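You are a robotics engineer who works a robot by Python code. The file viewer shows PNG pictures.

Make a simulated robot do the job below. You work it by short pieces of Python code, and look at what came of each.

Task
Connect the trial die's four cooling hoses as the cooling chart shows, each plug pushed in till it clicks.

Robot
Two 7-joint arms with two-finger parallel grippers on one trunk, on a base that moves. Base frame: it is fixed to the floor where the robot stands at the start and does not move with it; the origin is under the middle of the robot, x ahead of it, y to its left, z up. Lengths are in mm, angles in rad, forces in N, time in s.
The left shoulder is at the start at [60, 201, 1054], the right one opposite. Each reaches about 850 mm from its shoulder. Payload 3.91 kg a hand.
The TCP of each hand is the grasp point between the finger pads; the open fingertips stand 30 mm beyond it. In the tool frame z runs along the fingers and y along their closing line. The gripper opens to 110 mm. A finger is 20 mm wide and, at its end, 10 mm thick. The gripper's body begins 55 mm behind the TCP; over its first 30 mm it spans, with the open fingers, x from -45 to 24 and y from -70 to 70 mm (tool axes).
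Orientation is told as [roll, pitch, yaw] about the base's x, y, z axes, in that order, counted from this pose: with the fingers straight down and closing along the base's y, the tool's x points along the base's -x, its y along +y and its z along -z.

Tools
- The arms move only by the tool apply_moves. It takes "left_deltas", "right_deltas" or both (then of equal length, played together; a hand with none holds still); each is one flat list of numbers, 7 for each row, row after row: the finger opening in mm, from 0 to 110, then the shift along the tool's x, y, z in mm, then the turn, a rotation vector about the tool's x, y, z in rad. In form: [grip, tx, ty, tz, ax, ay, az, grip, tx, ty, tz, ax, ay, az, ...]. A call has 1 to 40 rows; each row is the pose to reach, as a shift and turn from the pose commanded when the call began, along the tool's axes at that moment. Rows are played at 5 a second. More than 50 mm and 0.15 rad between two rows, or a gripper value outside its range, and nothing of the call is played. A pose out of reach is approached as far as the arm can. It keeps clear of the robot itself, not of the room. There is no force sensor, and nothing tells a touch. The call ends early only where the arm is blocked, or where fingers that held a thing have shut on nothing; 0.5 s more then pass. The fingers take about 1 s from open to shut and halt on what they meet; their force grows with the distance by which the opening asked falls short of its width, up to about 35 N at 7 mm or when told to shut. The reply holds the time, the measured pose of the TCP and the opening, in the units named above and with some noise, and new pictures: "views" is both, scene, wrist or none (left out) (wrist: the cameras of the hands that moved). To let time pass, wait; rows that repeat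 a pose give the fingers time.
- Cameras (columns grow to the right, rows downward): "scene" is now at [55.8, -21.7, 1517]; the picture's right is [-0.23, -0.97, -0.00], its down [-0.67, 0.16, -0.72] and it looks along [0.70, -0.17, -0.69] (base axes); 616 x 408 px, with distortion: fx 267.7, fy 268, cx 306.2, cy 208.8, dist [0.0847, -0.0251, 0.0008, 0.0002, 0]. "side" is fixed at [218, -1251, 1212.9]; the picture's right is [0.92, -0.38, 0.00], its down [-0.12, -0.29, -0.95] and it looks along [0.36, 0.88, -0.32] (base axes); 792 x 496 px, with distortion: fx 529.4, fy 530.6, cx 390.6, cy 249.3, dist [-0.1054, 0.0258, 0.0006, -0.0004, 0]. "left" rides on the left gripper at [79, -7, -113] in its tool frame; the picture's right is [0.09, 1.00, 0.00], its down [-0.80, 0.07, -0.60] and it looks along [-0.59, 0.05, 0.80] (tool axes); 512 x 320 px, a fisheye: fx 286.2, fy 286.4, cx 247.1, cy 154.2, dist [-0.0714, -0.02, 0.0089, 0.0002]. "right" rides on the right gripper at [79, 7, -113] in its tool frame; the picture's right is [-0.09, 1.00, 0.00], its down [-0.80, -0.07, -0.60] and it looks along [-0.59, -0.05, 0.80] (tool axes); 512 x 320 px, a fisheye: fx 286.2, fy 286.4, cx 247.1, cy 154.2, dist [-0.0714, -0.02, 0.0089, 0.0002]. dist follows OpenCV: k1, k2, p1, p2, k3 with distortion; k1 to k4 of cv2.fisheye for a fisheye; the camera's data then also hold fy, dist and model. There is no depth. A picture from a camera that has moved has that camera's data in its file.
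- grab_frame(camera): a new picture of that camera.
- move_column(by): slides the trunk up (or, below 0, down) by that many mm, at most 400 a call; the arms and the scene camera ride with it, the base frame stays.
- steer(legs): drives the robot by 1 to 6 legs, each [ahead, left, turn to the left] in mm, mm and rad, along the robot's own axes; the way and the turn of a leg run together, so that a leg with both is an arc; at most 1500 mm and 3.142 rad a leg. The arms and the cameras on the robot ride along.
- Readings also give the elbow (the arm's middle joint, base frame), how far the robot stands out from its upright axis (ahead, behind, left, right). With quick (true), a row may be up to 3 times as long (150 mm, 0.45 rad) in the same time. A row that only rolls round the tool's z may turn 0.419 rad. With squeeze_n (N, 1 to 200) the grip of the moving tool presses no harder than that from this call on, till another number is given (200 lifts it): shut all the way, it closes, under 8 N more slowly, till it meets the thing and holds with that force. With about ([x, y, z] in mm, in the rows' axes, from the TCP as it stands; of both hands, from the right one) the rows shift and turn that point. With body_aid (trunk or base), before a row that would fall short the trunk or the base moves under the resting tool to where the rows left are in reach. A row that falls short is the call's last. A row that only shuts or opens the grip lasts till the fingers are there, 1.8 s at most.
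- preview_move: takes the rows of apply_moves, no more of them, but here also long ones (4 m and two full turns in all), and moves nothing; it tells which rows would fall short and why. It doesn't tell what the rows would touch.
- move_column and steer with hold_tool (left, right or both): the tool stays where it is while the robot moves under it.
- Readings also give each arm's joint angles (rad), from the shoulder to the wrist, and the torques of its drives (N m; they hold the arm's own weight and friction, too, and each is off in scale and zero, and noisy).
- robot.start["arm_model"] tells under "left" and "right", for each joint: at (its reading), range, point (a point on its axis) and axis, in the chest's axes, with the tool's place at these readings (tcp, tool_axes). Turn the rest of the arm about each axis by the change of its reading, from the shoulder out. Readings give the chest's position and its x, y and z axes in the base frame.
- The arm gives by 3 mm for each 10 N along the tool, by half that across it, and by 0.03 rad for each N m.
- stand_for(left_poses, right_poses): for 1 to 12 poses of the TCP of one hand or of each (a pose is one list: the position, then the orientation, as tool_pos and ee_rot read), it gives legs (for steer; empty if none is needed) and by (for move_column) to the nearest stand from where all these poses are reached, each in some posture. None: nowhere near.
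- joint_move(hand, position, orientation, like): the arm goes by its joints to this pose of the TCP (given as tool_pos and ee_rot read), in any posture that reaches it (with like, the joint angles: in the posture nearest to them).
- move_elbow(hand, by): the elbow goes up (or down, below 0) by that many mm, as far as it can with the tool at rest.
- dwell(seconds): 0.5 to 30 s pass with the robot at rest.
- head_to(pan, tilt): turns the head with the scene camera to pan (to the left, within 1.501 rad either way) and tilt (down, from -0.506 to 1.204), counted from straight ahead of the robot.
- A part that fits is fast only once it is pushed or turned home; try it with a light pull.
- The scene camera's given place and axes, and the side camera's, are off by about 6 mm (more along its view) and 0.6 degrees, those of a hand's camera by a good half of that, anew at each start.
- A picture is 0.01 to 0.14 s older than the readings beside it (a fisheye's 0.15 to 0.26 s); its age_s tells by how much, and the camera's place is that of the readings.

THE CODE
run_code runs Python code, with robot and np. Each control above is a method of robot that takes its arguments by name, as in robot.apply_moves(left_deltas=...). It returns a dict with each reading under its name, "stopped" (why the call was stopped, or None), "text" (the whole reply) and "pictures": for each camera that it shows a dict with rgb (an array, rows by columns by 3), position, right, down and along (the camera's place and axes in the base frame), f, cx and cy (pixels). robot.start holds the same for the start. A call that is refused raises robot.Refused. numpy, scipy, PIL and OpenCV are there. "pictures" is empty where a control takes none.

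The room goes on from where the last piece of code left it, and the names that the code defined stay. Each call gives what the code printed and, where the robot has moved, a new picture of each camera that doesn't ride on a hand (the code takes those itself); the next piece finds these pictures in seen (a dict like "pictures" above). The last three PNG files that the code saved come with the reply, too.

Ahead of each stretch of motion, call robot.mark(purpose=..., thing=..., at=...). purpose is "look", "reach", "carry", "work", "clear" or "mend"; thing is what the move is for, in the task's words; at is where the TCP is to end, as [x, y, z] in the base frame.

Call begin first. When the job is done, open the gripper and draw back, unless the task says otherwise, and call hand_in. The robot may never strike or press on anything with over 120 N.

Request:
begin()

```text
The code runs in /workdir/runs/start0.
t: 0.0
left_tool_pos: [377.0, -29.0, 1161.8]
left_ee_rot: [-0.001, 0.002, -0.001]
left_finger_gap: 110.2
left_joint angles: [-0.822, 0.463, -0.038, 1.393, -0.229, 1.539, 0.82]
left_joint torques: [-2.97, -9.91, 0.85, -5.04, 0.01, 0.09, 0.01]
left_elbow: [164.5, 201.6, 1375.9]
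right_tool_pos: [329.3, -398.9, 1173.6]
right_ee_rot: [0.002, 0.003, -0.001]
right_finger_gap: 110.1
right_joint angles: [0.335, -0.094, 0.063, 1.546, -0.33, 1.592, -0.295]
right_joint torques: [-1.55, -6.02, 2.4, -6.23, -0.08, -0.04, 0.09]
right_elbow: [29.5, -305.5, 1375.4]
trunk travel left (down, up): [-498.0, 92.0]
robot x, y, heading: [-0.1, -0.4, 0.003]
stands out: [430.0, 287.0, 298.0, 469.0]
chest position: [0.6, -1.0, 1054.2]
chest axes: [[1.0, 0.0, -0.0012], [0.0, 1.0, 0.0009], [0.0012, -0.0009, 1.0]]
head pan, tilt: [-0.237, 0.766]
at 0 s; pictures: scene, side
```

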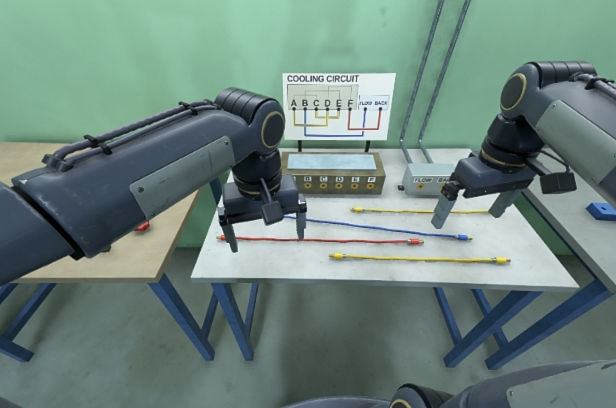

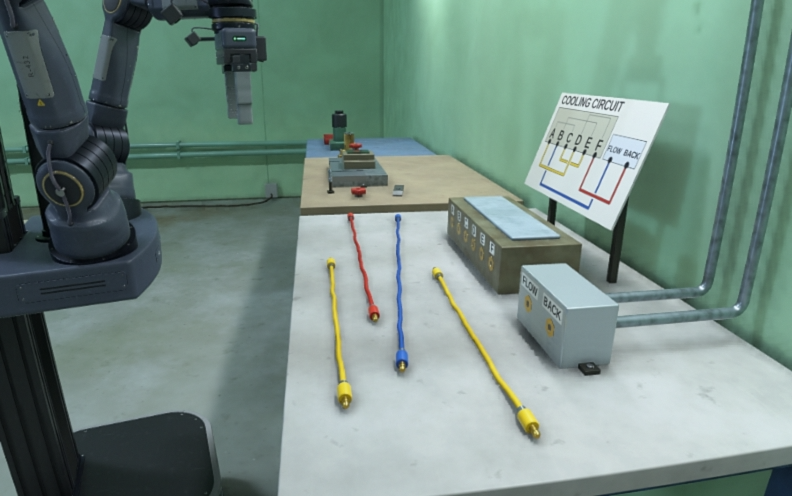

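```python
import cv2, json
from PIL import Image
print(robot.start.keys())
for k,v in robot.start.items():
    if k not in('pictures','text'): print(k, v)
P=robot.start['pictures']
for c in P:
    print(c,{k:v for k,v in P[c].items() if k!='rgb'})
def save(name,rgb,box=None,s=1):
    im=Image.fromarray(np.asarray(rgb).astype(np.uint8))
    if box: im=im.crop(box)
    if s!=1: im=im.resize((int(im.width*s),int(im.height*s)),Image.BICUBIC)
    im.save(name)
save('a.png',P['scene']['rgb'],(260,60,480,220),5)
save('b.png',P['side']['rgb'],(430,80,700,390),4)
```

```text
dict_keys(['stopped', 'text', 't', 'left_tool_pos', 'left_ee_rot', 'left_finger_gap', 'left_joint angles', 'left_joint torques', 'left_elbow', 'right_tool_pos', 'right_ee_rot', 'right_finger_gap', 'right_joint angles', 'right_joint torques', 'right_elbow', 'trunk travel left (down, up)', 'robot x, y, heading', 'stands out', 'chest position', 'chest axes', 'head pan, tilt', 'pictures', 'arm_model'])
stopped None
t 0.0
left_tool_pos [377.0, -29.0, 1161.8]
left_ee_rot [-0.001, 0.002, -0.001]
left_finger_gap 110.2
left_joint angles [-0.822, 0.463, -0.038, 1.393, -0.229, 1.539, 0.82]
left_joint torques [-2.97, -9.91, 0.85, -5.04, 0.01, 0.09, 0.01]
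left_elbow [164.5, 201.6, 1375.9]
right_tool_pos [329.3, -398.9, 1173.6]
right_ee_rot [0.002, 0.003, -0.001]
right_finger_gap 110.1
right_joint angles [0.335, -0.094, 0.063, 1.546, -0.33, 1.592, -0.295]
right_joint torques [-1.55, -6.02, 2.4, -6.23, -0.08, -0.04, 0.09]
right_elbow [29.5, -305.5, 1375.4]
trunk travel left (down, up) [-498.0, 92.0]
robot x, y, heading [-0.1, -0.4, 0.003]
stands out [430.0, 287.0, 298.0, 469.0]
chest position [0.6, -1.0, 1054.2]
chest axes [[1.0, 0.0, -0.0012], [0.0, 1.0, 0.0009], [0.0012, -0.0009, 1.0]]
head pan, tilt [-0.237, 0.766]
arm_model {'left': {'at': [-0.82153, 0.46199, -0.03875, 1.39225, -0.22794, 1.54025, 0.82065], 'range': [[-2.25147, 2.25147], [-1.46608, 2.05949], [-2.56563, 2.56563], [0.03491, 2.6529], [-2.86234, 2.86234], [-2.00713, 2.00713], [-3.00197, 3.00197]], 'point': [[58.9, 147.0, -151.0], [58.8, 202.3, 0.1], [89.4, 202.5, 96.8], [161.0, 202.7, 322.3], [229.1, 129.7, 319.4], [373.6, -25.4, 313.2], [373.7, -25.5, 243.2]], 'axis': [[-0.0011, 0.3437, 0.9391], [0.7324, 0.6396, -0.2333], [-0.3025, -0.0012, -0.9532], [0.7083, 0.6689, -0.2256], [-0.6815, 0.7313, 0.029], [0.7316, 0.6817, 0.0002], [-0.0013, 0.001, 1.0]], 'slides': [False, False, False, False, False, False, False], 'tcp': [373.9, -25.6, 108.2], 'tool_axes': [[-1.0, 0.0, -0.0013], [0.0, 1.0, -0.001], [0.0013, -0.001, -1.0]]}, 'right': {'at': [0.33423, -0.09407, 0.06231, 1.54584, -0.33057, 1.59087, -0.29531], 'range': [[-2.25147, 2.25147], [-1.46608, 2.05949], [-2.56563, 2.56563], [0.03491, 2.6529], [-2.86234, 2.86234], [-2.00713, 2.00713], [-3.00197, 3.00197]], 'point': [[58.9, -145.4, -150.8], [58.8, -200.5, 0.5], [49.7, -232.1, 96.4], [28.4, -305.8, 320.2], [123.9, -334.8, 322.4], [326.8, -396.6, 326.9], [326.9, -396.6, 256.9]], 'axis': [[0.0011, 0.3421, -0.9397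], [0.3277, 0.8876, 0.3235], [-0.0899, -0.3116, 0.946], [0.2686, 0.907, 0.3243], [0.9565, -0.2909, 0.0215], [0.291, 0.9567, -0.0002], [0.0013, -0.0006, -1.0]], 'slides': [False, False, False, False, False, False, False], 'tcp': [327.1, -396.7, 121.9], 'tool_axes': [[-1.0, -0.0001, -0.0013], [-0.0001, 1.0, -0.0006], [0.0013, -0.0006, -1.0]]}}
scene {'position': array([  55.8,  -21.7, 1517. ]), 'right': array([-2.349e-01, -9.720e-01, -6.000e-04]), 'down': array([-0.6746,  0.1635, -0.7199]), 'along': array([ 0.6998, -0.1687, -0.6941]), 'f': 267.7, 'cx': 306.2, 'cy': 208.8, 'fy': 268.0, 'dist': array([ 0.0847, -0.0251,  0.0008,  0.0002,  0.    ]), 'model': 'radial', 'age_s': 0.044}
right {'position': array([ 250.8, -393.6, 1286. ]), 'right': array([0.0882, 0.9961, 0.001 ]), 'down': array([ 0.8016, -0.0716,  0.5935]), 'along': array([ 0.5912, -0.0516, -0.8049]), 'f': 286.2, 'cx': 247.1, 'cy': 154.2, 'fy': 286.4, 'dist': array([-0.0714, -0.02  ,  0.0089,  0.0002]), 'model': 'fisheye', 'age_s': 0.221}
left {'position': array([ 299.2,  -34.1, 1274.1]), 'right': array([-8.740e-02,  9.962e-01,  5.000e-04]), 'down': array([0.8011, 0.07  , 0.5944]), 'along': array([ 0.5921,  0.0523, -0.8042]), 'f': 286.2, 'cx': 247.1, 'cy': 154.2, 'fy': 286.4, 'dist': array([-0.0714, -0.02  ,  0.0089,  0.0002]), 'model': 'fisheye', 'age_s': 0.254}
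side {'position': array([  218. , -1251. ,  1212.9]), 'right': array([ 0.923 , -0.3848,  0.    ]), 'down': array([-0.1225, -0.2939, -0.948 ]), 'along': array([ 0.3648,  0.875 , -0.3184]), 'f': 529.4, 'cx': 390.6, 'cy': 249.3, 'fy': 530.6, 'dist': array([-0.1054,  0.0258,  0.0006, -0.0004,  0.    ]), 'model': 'radial', 'age_s': 0.09}
at 0 s; pictures: a.png, b.png
```

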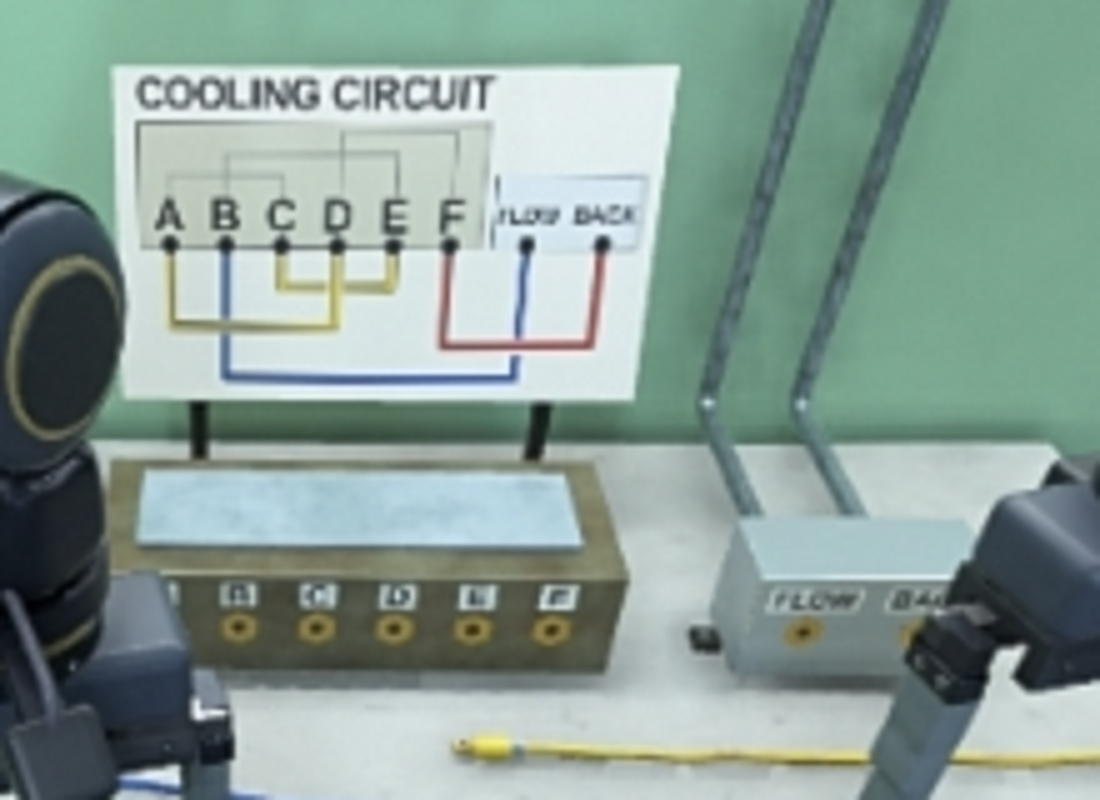

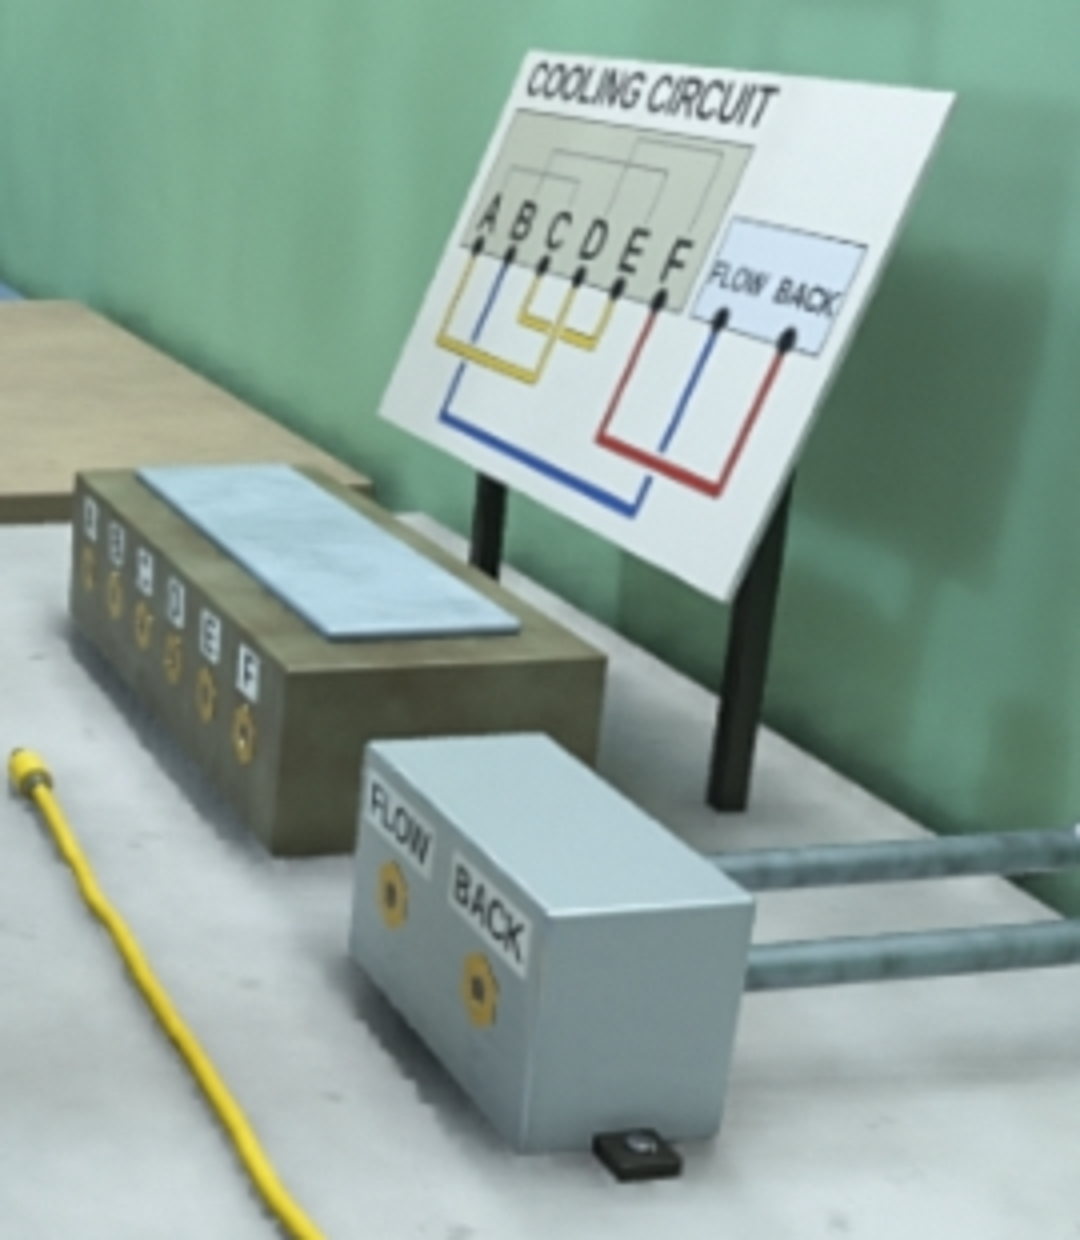

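```python
save('a.png',np.vstack([P['left']['rgb'],P['right']['rgb']]),None,2)
save('b.png',P['scene']['rgb'],(180,130,600,310),3.5)
save('c.png',P['side']['rgb'],(280,180,640,460),4)
```

```text
at 0 s; pictures: a.png, b.png, c.png
```

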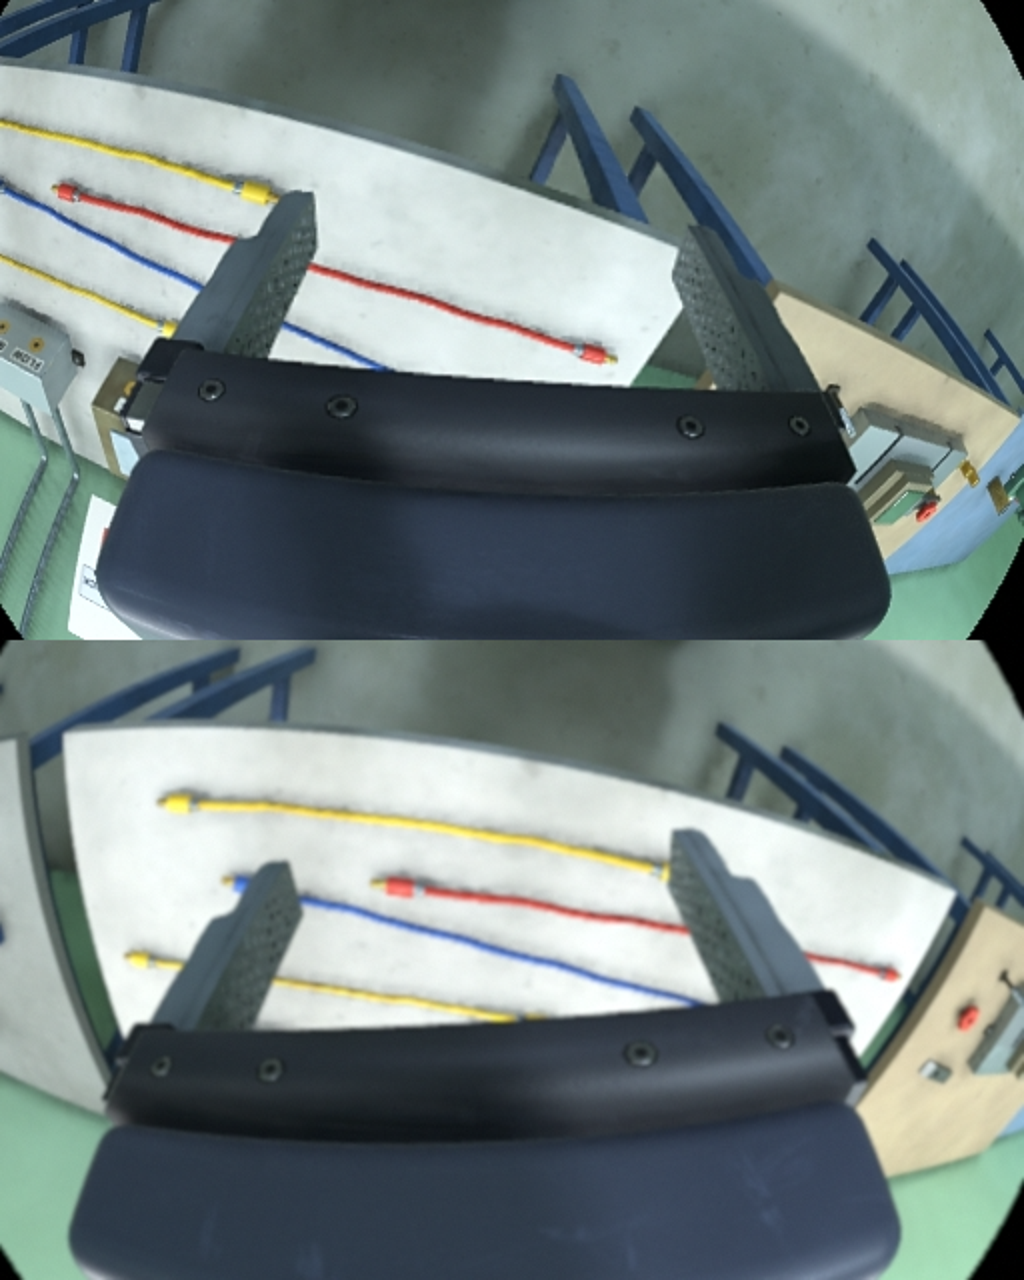

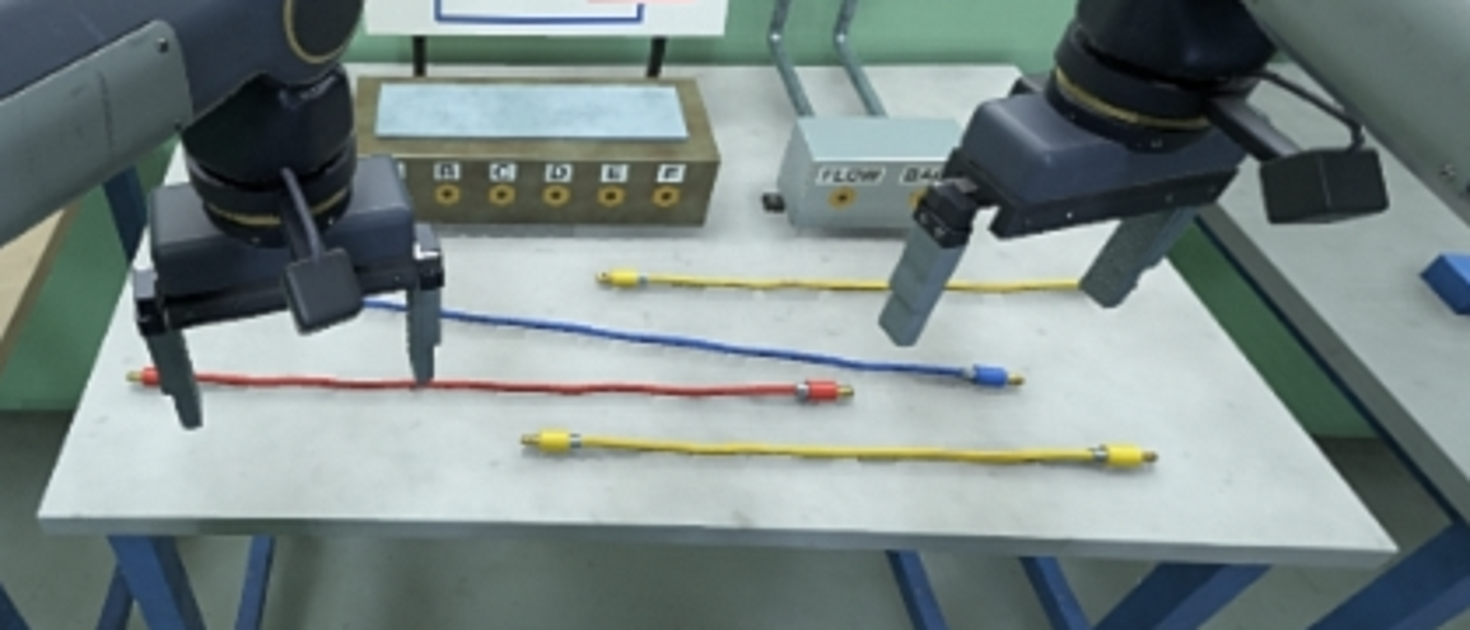

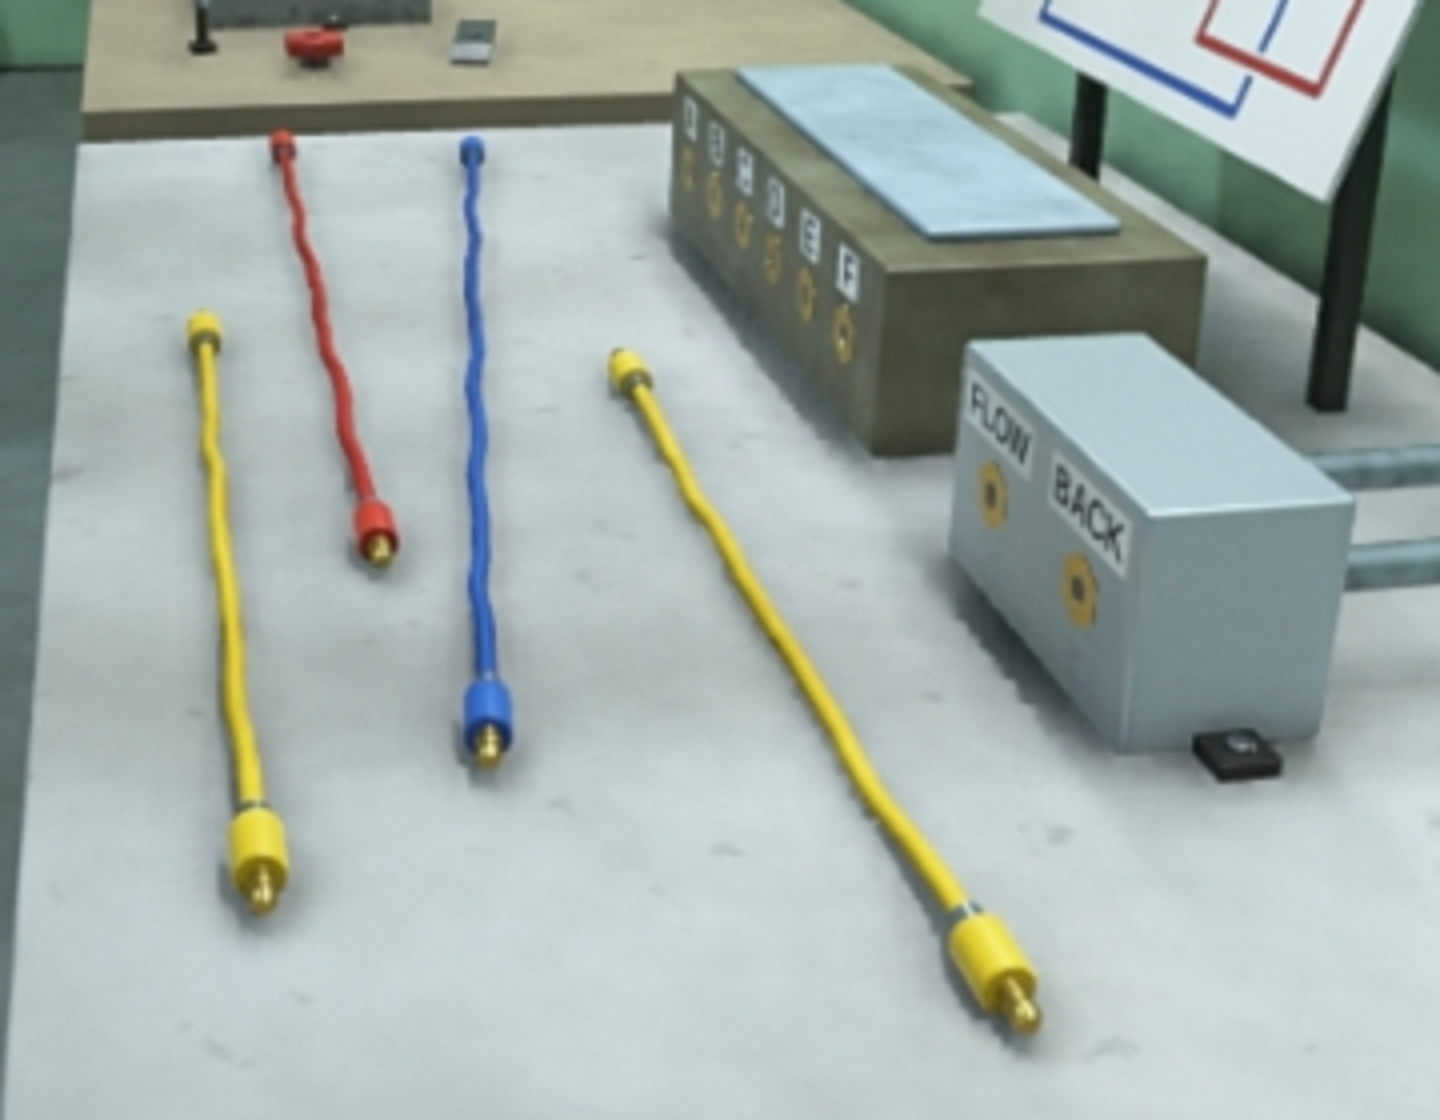

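```python
from scipy.spatial.transform import Rotation as Rot
from scipy.optimize import least_squares
from PIL import ImageDraw
np.set_printoptions(precision=3,suppress=True,linewidth=150)
def K(p): return np.array([[p['f'],0,p['cx']],[0,p.get('fy',p['f']),p['cy']],[0,0,1.]])
def Rc(p):
    M=np.array([p['right'],p['down'],p['along']]).T
    u,s,vt=np.linalg.svd(M); return u@vt
def ray(p,uv):
    uv=np.array(uv,float).reshape(-1,1,2)
    if p['model']=='fisheye': n=cv2.fisheye.undistortPoints(uv,K(p),np.array(p['dist'],float))
    else: n=cv2.undistortPointsIter(uv,K(p),np.array(p['dist'],float),None,None,(3,100,1e-9))
    n=n.reshape(-1,2); d=np.c_[n,np.ones(len(n))]@Rc(p).T
    d/=np.linalg.norm(d,axis=1)[:,None]
    return d[0] if len(d)==1 else d
def proj(p,X):
    X=np.array(X,float).reshape(-1,3)
    c=(X-p['position'])@Rc(p)
    d=p['dist']
    if p['model']=='fisheye':
        r=np.hypot(c[:,0],c[:,1]); th=np.arctan2(r,c[:,2])
        td=th*(1+d[0]*th**2+d[1]*th**4+d[2]*th**6+d[3]*th**8)
        x=c[:,0]/np.maximum(r,1e-9)*td; y=c[:,1]/np.maximum(r,1e-9)*td
    else:
        a=c[:,0]/c[:,2]; b=c[:,1]/c[:,2]; r2=a*a+b*b
        k=1+d[0]*r2+d[1]*r2**2+d[4]*r2**3
        x=a*k+2*d[2]*a*b+d[3]*(r2+2*a*a); y=b*k+d[2]*(r2+2*b*b)+2*d[3]*a*b
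    o=np.c_[p['f']*x+p['cx'],p.get('fy',p['f'])*y+p['cy']]
    return o[0] if len(o)==1 else o
def tri(obs):
    A=np.zeros((3,3));b=np.zeros(3)
    for p,uv in obs:
        d=ray(p,uv);M=np.eye(3)-np.outer(d,d);A+=M;b+=M@p['position']
    X=np.linalg.solve(A,b)
    return X,[np.round(proj(p,X)-uv,1) for p,uv in obs]
def onz(p,uv,z):
    d=ray(p,uv); return p['position']+d*(z-p['position'][2])/d[2]
def grab(cam,n=1):
    ps=[]
    for i in range(n):
        r=robot.grab_frame(camera=cam); ps.append(r['pictures'][cam])
    p=dict(ps[-1]); p['rgb']=np.mean([q['rgb'].astype(float) for q in ps],0)
    for k in('position','right','down','along'): p[k]=np.mean([q[k] for q in ps],0)
    p['r']={k:v for k,v in r.items() if k!='pictures'}
    return p
def zoom(name,p,box,s,pts=None,grid=10):
    rgb=p['rgb'] if isinstance(p,dict) else p
    im=Image.fromarray(np.clip(rgb,0,255).astype(np.uint8)).crop(box)
    im=im.resize((int(im.width*s),int(im.height*s)),Image.BICUBIC)
    d=ImageDraw.Draw(im)
    if grid:
        for x in range((box[0]//grid+1)*grid,box[2],grid):
            X=(x-box[0]+.5)*s; d.line([X,0,X,8],fill=(255,0,255)); d.text((X+2,8),str(x),fill=(255,0,255))
        for y in range((box[1]//grid+1)*grid,box[3],grid):
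            Y=(y-box[1]+.5)*s; d.line([0,Y,8,Y],fill=(255,0,255)); d.text((10,Y-4),str(y),fill=(255,0,255))
    if pts is not None:
        for u,v in np.array(pts).reshape(-1,2):
            X=(u-box[0]+.5)*s;Y=(v-box[1]+.5)*s
            d.ellipse([X-1.5,Y-1.5,X+1.5,Y+1.5],fill=(255,0,255))
    if name: im.save(name)
    return im
r=robot.grab_frame(camera='scene'); print(r['text'], r.keys())
S0={c:grab(c,6) for c in('scene','side','left','right')}
for c in S0: print(c,S0[c]['position'],S0[c]['along'])
zoom('a.png',S0['scene'],(275,140,455,220),8)
zoom('b.png',S0['side'],(435,185,625,385),6)
```

```text
taken dict_keys(['stopped', 'text', 'taken', 'pictures'])
scene [  55.8  -21.7 1517. ] [ 0.7   -0.169 -0.694]
side [  218.  -1251.   1212.9] [ 0.365  0.875 -0.318]
left [ 299.2  -34.1 1274.1] [ 0.592  0.052 -0.804]
right [ 250.8 -393.6 1286. ] [ 0.591 -0.052 -0.805]
at 0 s; pictures: a.png, b.png
```

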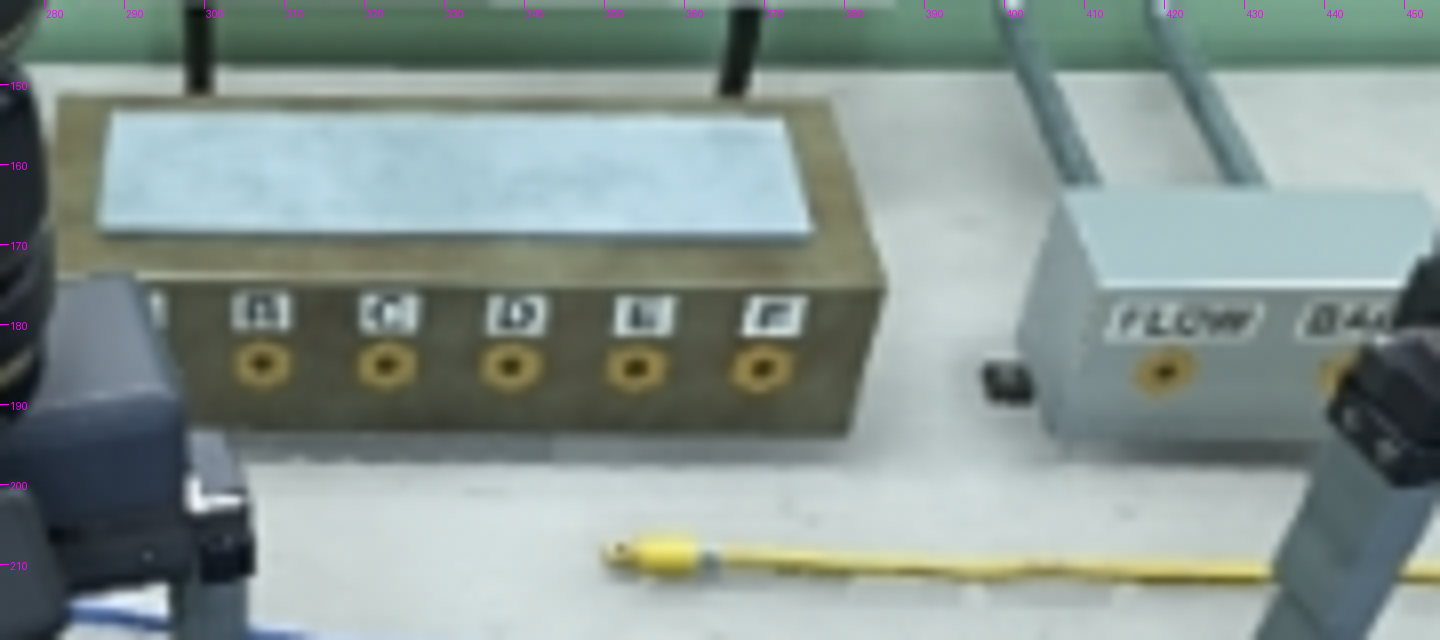

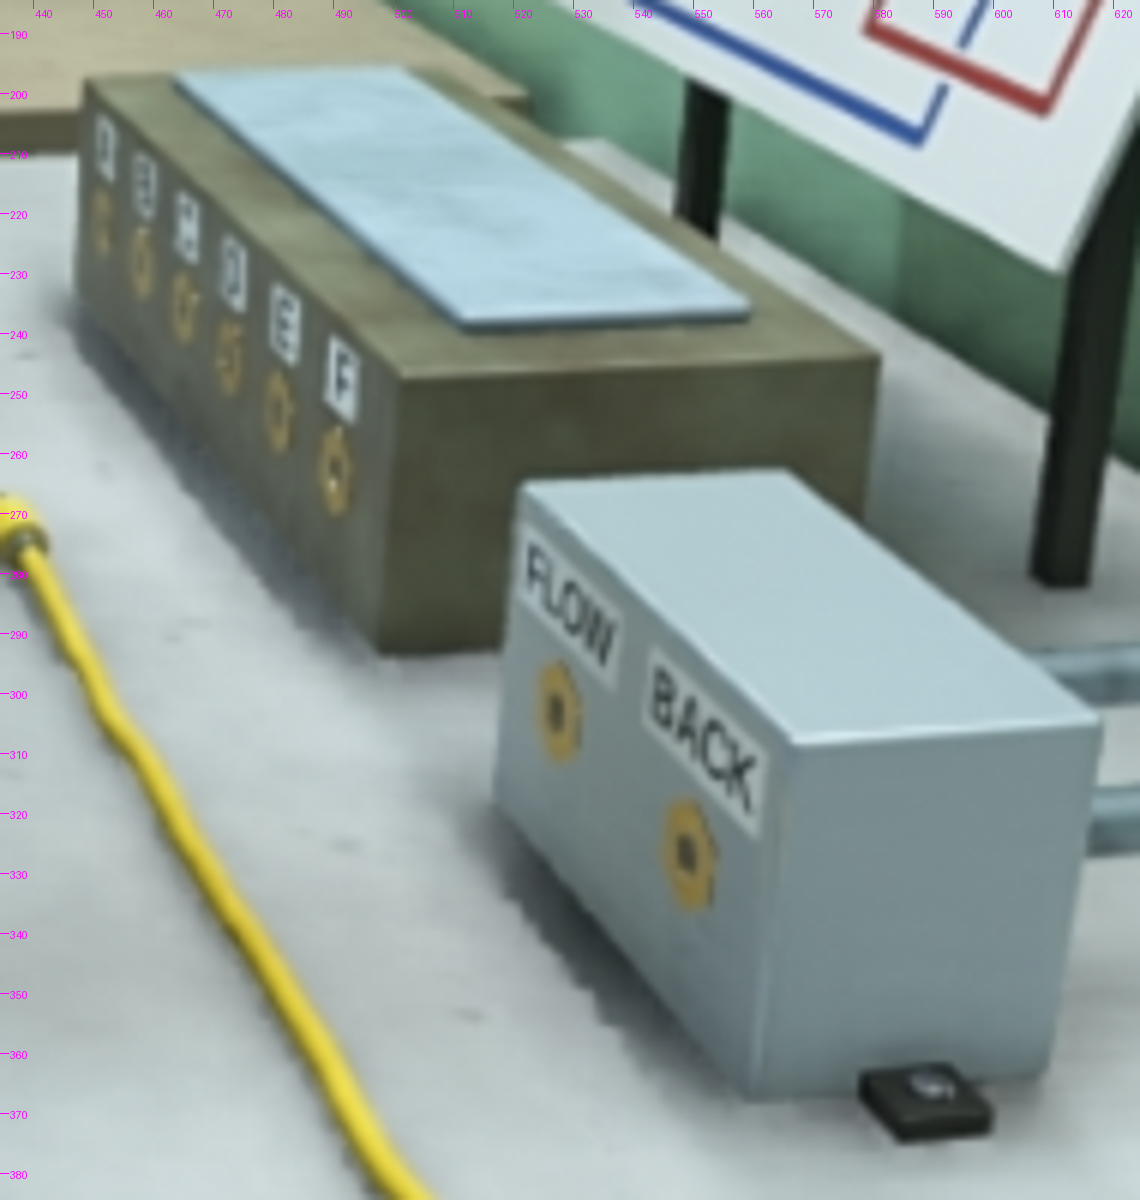

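```python
def px(box,s,X,Y): return np.array([box[0]+X/s-.5,box[1]+Y/s-.5])
sc=lambda X,Y:px((275,140),8,X,Y); sd=lambda X,Y:px((435,185),6,X,Y)
pairs={'B':(sc(262,364),sd(142,262)),'C':(sc(386,365),sd(184,305)),'D':(sc(511,367),sd(229,354)),'E':(sc(636,368),sd(279,408)),'F':(sc(762,368),sd(335,469)),'FLOW':(sc(1165,371),sd(556,712)),
'dTFR':(sc(886,283),sd(400,378)),'dBFR':(sc(848,437),sd(380,657)),'dTBR':(sc(829,100),sd(880,354)),'mTFL':(sc(1101,284),sd(522,484)),'mBFL':(sc(1058,438),sd(494,805)),'mTBL':(sc(1062,188),sd(786,469)),'mTBR':(sc(1423,191),sd(1102,719))}
for k,(a,b) in pairs.items(): print(k,*tri([(S0['scene'],a),(S0['side'],b)]))
zoom('a.png',S0['scene'],(205,195,530,275),5)
zoom('b.png',S0['left'],(0,40,330,250),4.5)
zoom('c.png',S0['right'],(20,30,480,200),3.4)
```

```text
B [ 826.93  -212.062  869.127] [array([0.1, 1.5]), array([ 1.5, -1.9])]
C [ 812.351 -269.256  869.308] [array([0.1, 1.5]), array([ 1.5, -1.9])]
D [ 797.318 -326.652  869.013] [array([0.1, 1.4]), array([ 1.6, -2. ])]
E [ 782.672 -383.901  868.774] [array([0.1, 1.4]), array([ 1.7, -2.1])]
F [ 768.33  -441.447  868.421] [array([0.1, 1.5]), array([ 1.9, -2.3])]
FLOW [ 722.432 -622.389  866.747] [array([0.1, 1.7]), array([ 2.5, -3. ])]
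dTFR [ 758.244 -488.694  915.789] [array([-0. ,  1.8]), array([ 2.2, -2.9])]
dBFR [ 757.686 -489.502  823.906] [array([0.1, 1.6]), array([ 2.2, -2.5])]
dTBR [ 909.647 -528.739  915.631] [array([-0.1,  1.3]), array([ 1.6, -2.3])]
mTFL [ 735.14  -581.958  915.912] [array([-0. ,  1.6]), array([ 2.2, -2.8])]
mBFL [ 732.794 -587.042  822.359] [array([0.1, 1.9]), array([ 2.9, -3.3])]
mTBL [ 809.463 -602.693  916.196] [array([-0.1,  1.3]), array([ 1.8, -2.4])]
mTBR [ 767.347 -764.222  914.573] [array([-0.1,  1.3]), array([ 2.2, -2.8])]
at 0 s; pictures: a.png, b.png, c.png
```

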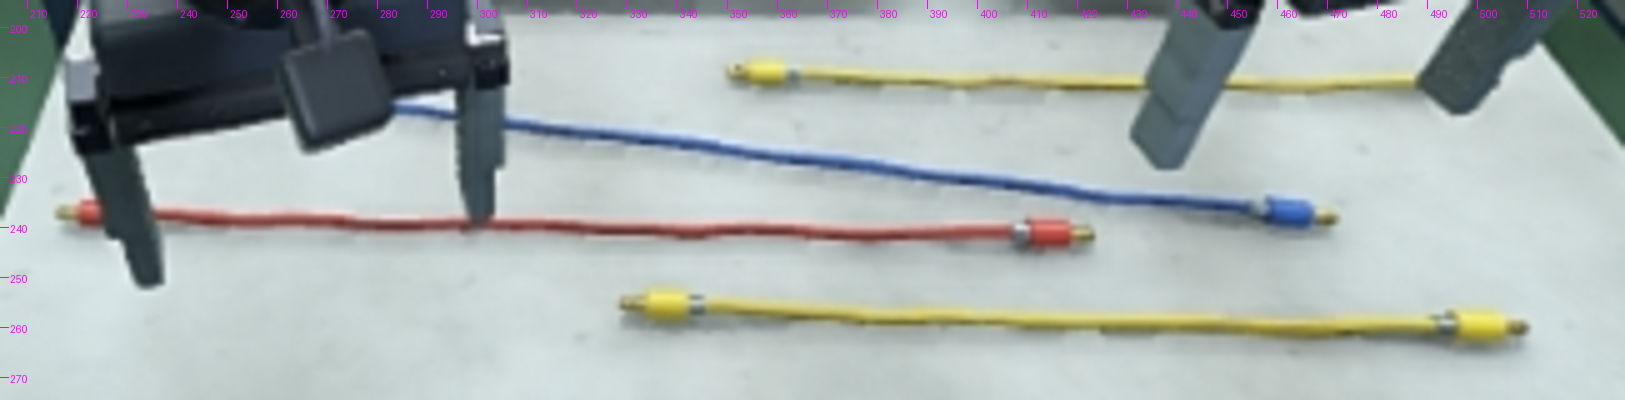

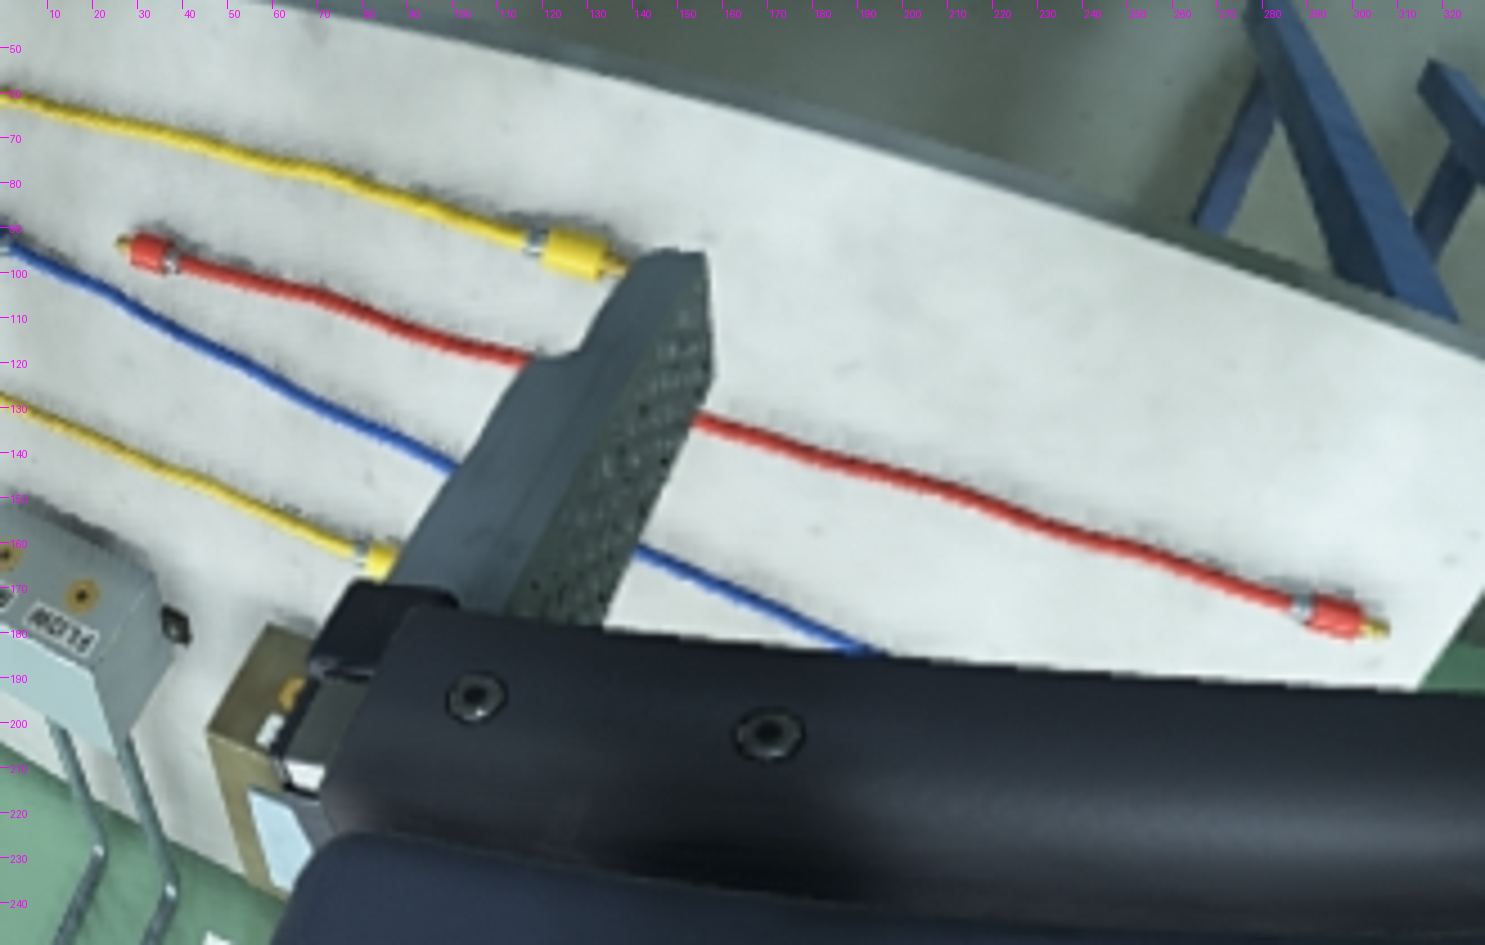

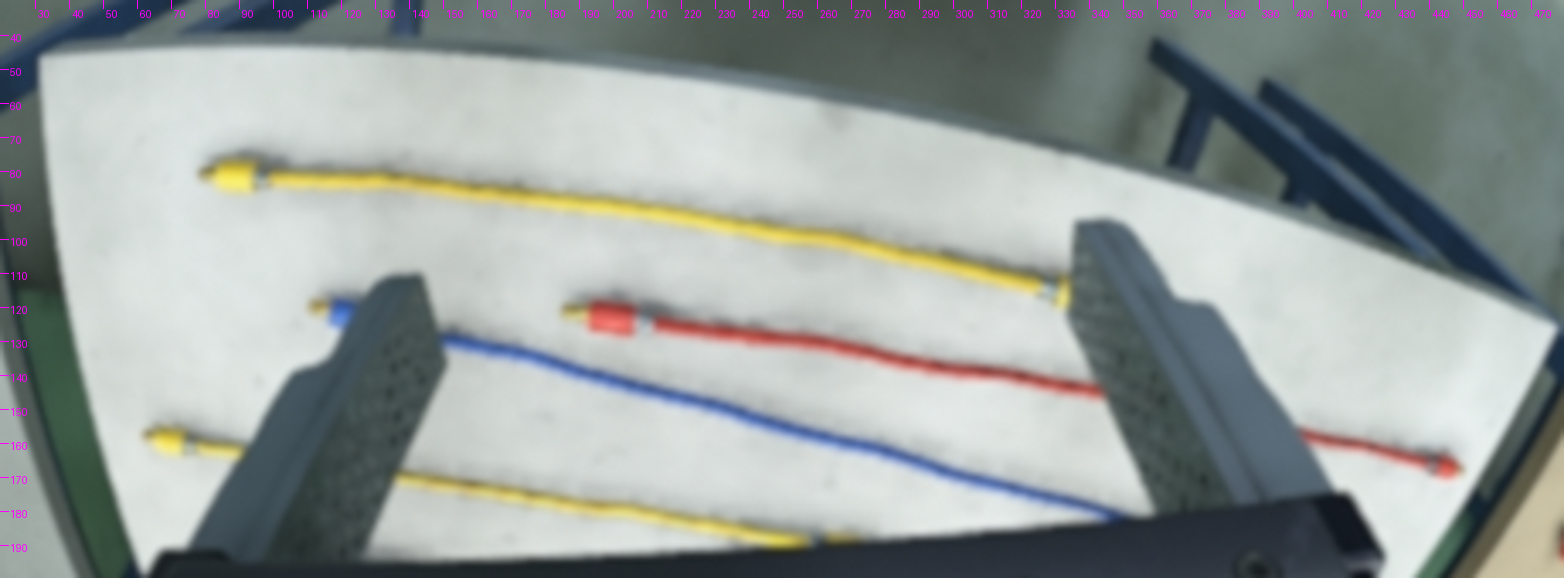

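```python
s2=lambda X,Y:px((205,195),5,X,Y); l2=lambda X,Y:px((0,40),4.5,X,Y); r2=lambda X,Y:px((20,30),3.4,X,Y); d2=lambda X,Y:px((280,180),4,X,Y); s3=lambda X,Y:px((180,130),3.5,X,Y)
O=[]
for k,(a,b) in pairs.items(): O+=[(k,'scene',a),(k,'side',b)]
O+=[('A','side',sd(102,225)),('BACK','side',sd(687,853)),('BACK','left',l2(5,555)),('FLOW','left',l2(81,596)),('dTFR','left',l2(206,729)),('dBFR','left',l2(270,623)),('mTFL','left',l2(93,672)),('mTBL','left',l2(112,752)),
('Y1L','scene',s2(667,303)),('Y1R','scene',s2(1482,326)),('RR','scene',s2(1051,233)),('BR','scene',s2(1289,213)),('Y2L','scene',s2(767,72)),('RLt','scene',s2(57,212)),('BRt','scene',s2(1338,218)),('RRt','scene',s2(1095,235)),('Y1Rt','scene',s2(1529,328)),('Y1Lt','scene',s2(620,302)),('Y2Lt','scene',s2(727,71)),
('Y1L','left',l2(573,254)),('RR','left',l2(149,252)),('RL','left',l2(1337,617)),('RLt','left',l2(1390,629)),
('Y1R','right',r2(235,176)),('RR','right',r2(611,318)),('Y2R','right',r2(168,441)),('RL','right',r2(1446,465)),('tFR','right',r2(40,57)),('BRt','right',r2(309,305)),('RRt','right',r2(563,312)),('Y1Rt','right',r2(200,176)),('Y2Rt','right',r2(143,435)),
('Y1L','side',d2(204,328)),('Y1R','side',d2(259,843)),('RR','side',d2(375,527)),('BR','side',d2(488,712)),('RL','side',d2(282,143)),('BL','side',d2(472,149)),('Y2L','side',d2(625,367)),('Y2R','side',d2(992,960)),('tFL','side',d2(78,145)),
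('tFL','scene',s3(38,517)),('tFR','scene',s3(1395,549))]
names=sorted({o[0] for o in O}); cams=['scene','side','left','right']
def adj(p,d):
    q=dict(p); R=Rc(p); R2=R@Rot.from_rotvec(d[3:]).as_matrix()
    q['position']=p['position']+R@d[:3]; q['right'],q['down'],q['along']=R2.T
    return q
X0={}
for n in names:
    ob=[(S0[c],uv) for k,c,uv in O if k==n]
    X0[n]=tri(ob)[0] if len(ob)>1 else onz(*ob[0],869 if n=='A' else 830)
plugs=[n for n in names if n[0] in 'YR' or n in('BL','BR','BRt')]
ports=['A','B','C','D','E','F','FLOW','BACK']
def res(x):
    D=x[:24].reshape(4,6); X=dict(zip(names,x[24:-4].reshape(-1,3))); zp,zo,zt,ztop=x[-4:]
    C={c:adj(S0[c],D[i]) for i,c in enumerate(cams)}
    r=[(proj(C[c],X[k])-uv)/0.4 for k,c,uv in O]
    for i in range(4):
        f=1 if i<2 else .55
        r+=[D[i,:3]/(f*np.array([4,4,6])),D[i,3:]/(f*.007)]
    r+=[[(X[n][2]-zp)/.7 for n in plugs],[(X[n][2]-zo)/.3 for n in ports],[(X[n][2]-zt)/1. for n in('dBFR','mBFL','tFL','tFR')],[(X[n][2]-ztop)/.7 for n in('mTFL','mTBL','mTBR')]]
    for a,b,c in zip('ABCD','BCDE','CDEF'): r.append((X[a]+X[c]-2*X[b])/.2)
    return np.concatenate(r)
x0=np.r_[np.zeros(24),np.concatenate([X0[n] for n in names]),830,869,820,915]
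so=least_squares(res,x0,loss='soft_l1'); x=so.x
D0=x[:24].reshape(4,6); X=dict(zip(names,x[24:-4].reshape(-1,3))); print(D0,x[-4:],so.cost)
for n in names: print(n,X[n])
C0={c:adj(S0[c],D0[i]) for i,c in enumerate(cams)}
d=X['A']-X['F']; print(np.linalg.norm(d)/5,np.arctan2(-d[0],d[1])); d=X['FLOW']-X['BACK']; print(np.linalg.norm(d),np.arctan2(-d[0],d[1]));d=X['tFL']-X['tFR']; print(np.linalg.norm(d),np.arctan2(-d[0],d[1]))
zoom('a.png',S0['side'],(500,385,560,450),16)
zoom('b.png',S0['left'],(275,160,320,190),24)
```

```text
[[ 0.088  0.592 -1.172 -0.006  0.007  0.003]
 [-0.909  1.887 -3.076 -0.002  0.01   0.001]
 [-1.336  0.15  -1.777  0.001 -0.002 -0.005]
 [ 2.257  0.448  1.608 -0.002  0.008 -0.001]] [829.628 862.539 817.439 911.349] 21.046239695696954
A [ 847.216 -163.717  862.476]
B [ 831.886 -221.222  862.514]
BACK [ 698.791 -714.95   862.567]
BL [791.14   37.13  829.628]
BR [ 490.077 -655.674  829.034]
BRt [ 478.128 -681.106  829.617]
C [ 816.54  -278.73   862.545]
D [ 801.172 -336.243  862.561]
E [ 785.792 -393.763  862.565]
F [ 770.409 -451.29   862.563]
FLOW [ 720.916 -633.522  862.518]
RL [674.393 100.745 829.737]
RLt [680.026 127.517 829.661]
RR [ 509.079 -498.807  829.234]
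RRt [ 502.12  -525.111  829.583]
Y1L [ 514.172 -238.861  829.807]
Y1Lt [ 521.622 -211.08   829.628]
Y1R [ 388.274 -704.688  830.307]
Y1Rt [ 381.835 -731.178  829.595]
Y2L [ 691.789 -376.68   829.885]
Y2Lt [ 699.826 -349.182  829.628]
Y2R [ 566.243 -845.677  829.461]
Y2Rt [ 558.56  -868.076  829.628]
dBFR [ 759.288 -499.129  817.918]
dTBR [ 910.893 -540.329  910.507]
dTFR [ 759.106 -499.051  909.914]
mBFL [ 731.374 -597.597  817.018]
mTBL [ 807.794 -615.508  911.761]
mTBR [ 764.611 -775.561  911.275]
mTFL [ 734.633 -592.691  911.042]
tFL [553.812 201.043 817.217]
tFR [ 271.941 -852.184  817.615]
59.530723471802865 -0.2609950837845623
84.38007833059055 -0.26530400463963133
1090.2934403514744 -0.26149736504809284
at 0 s; pictures: a.png, b.png
```

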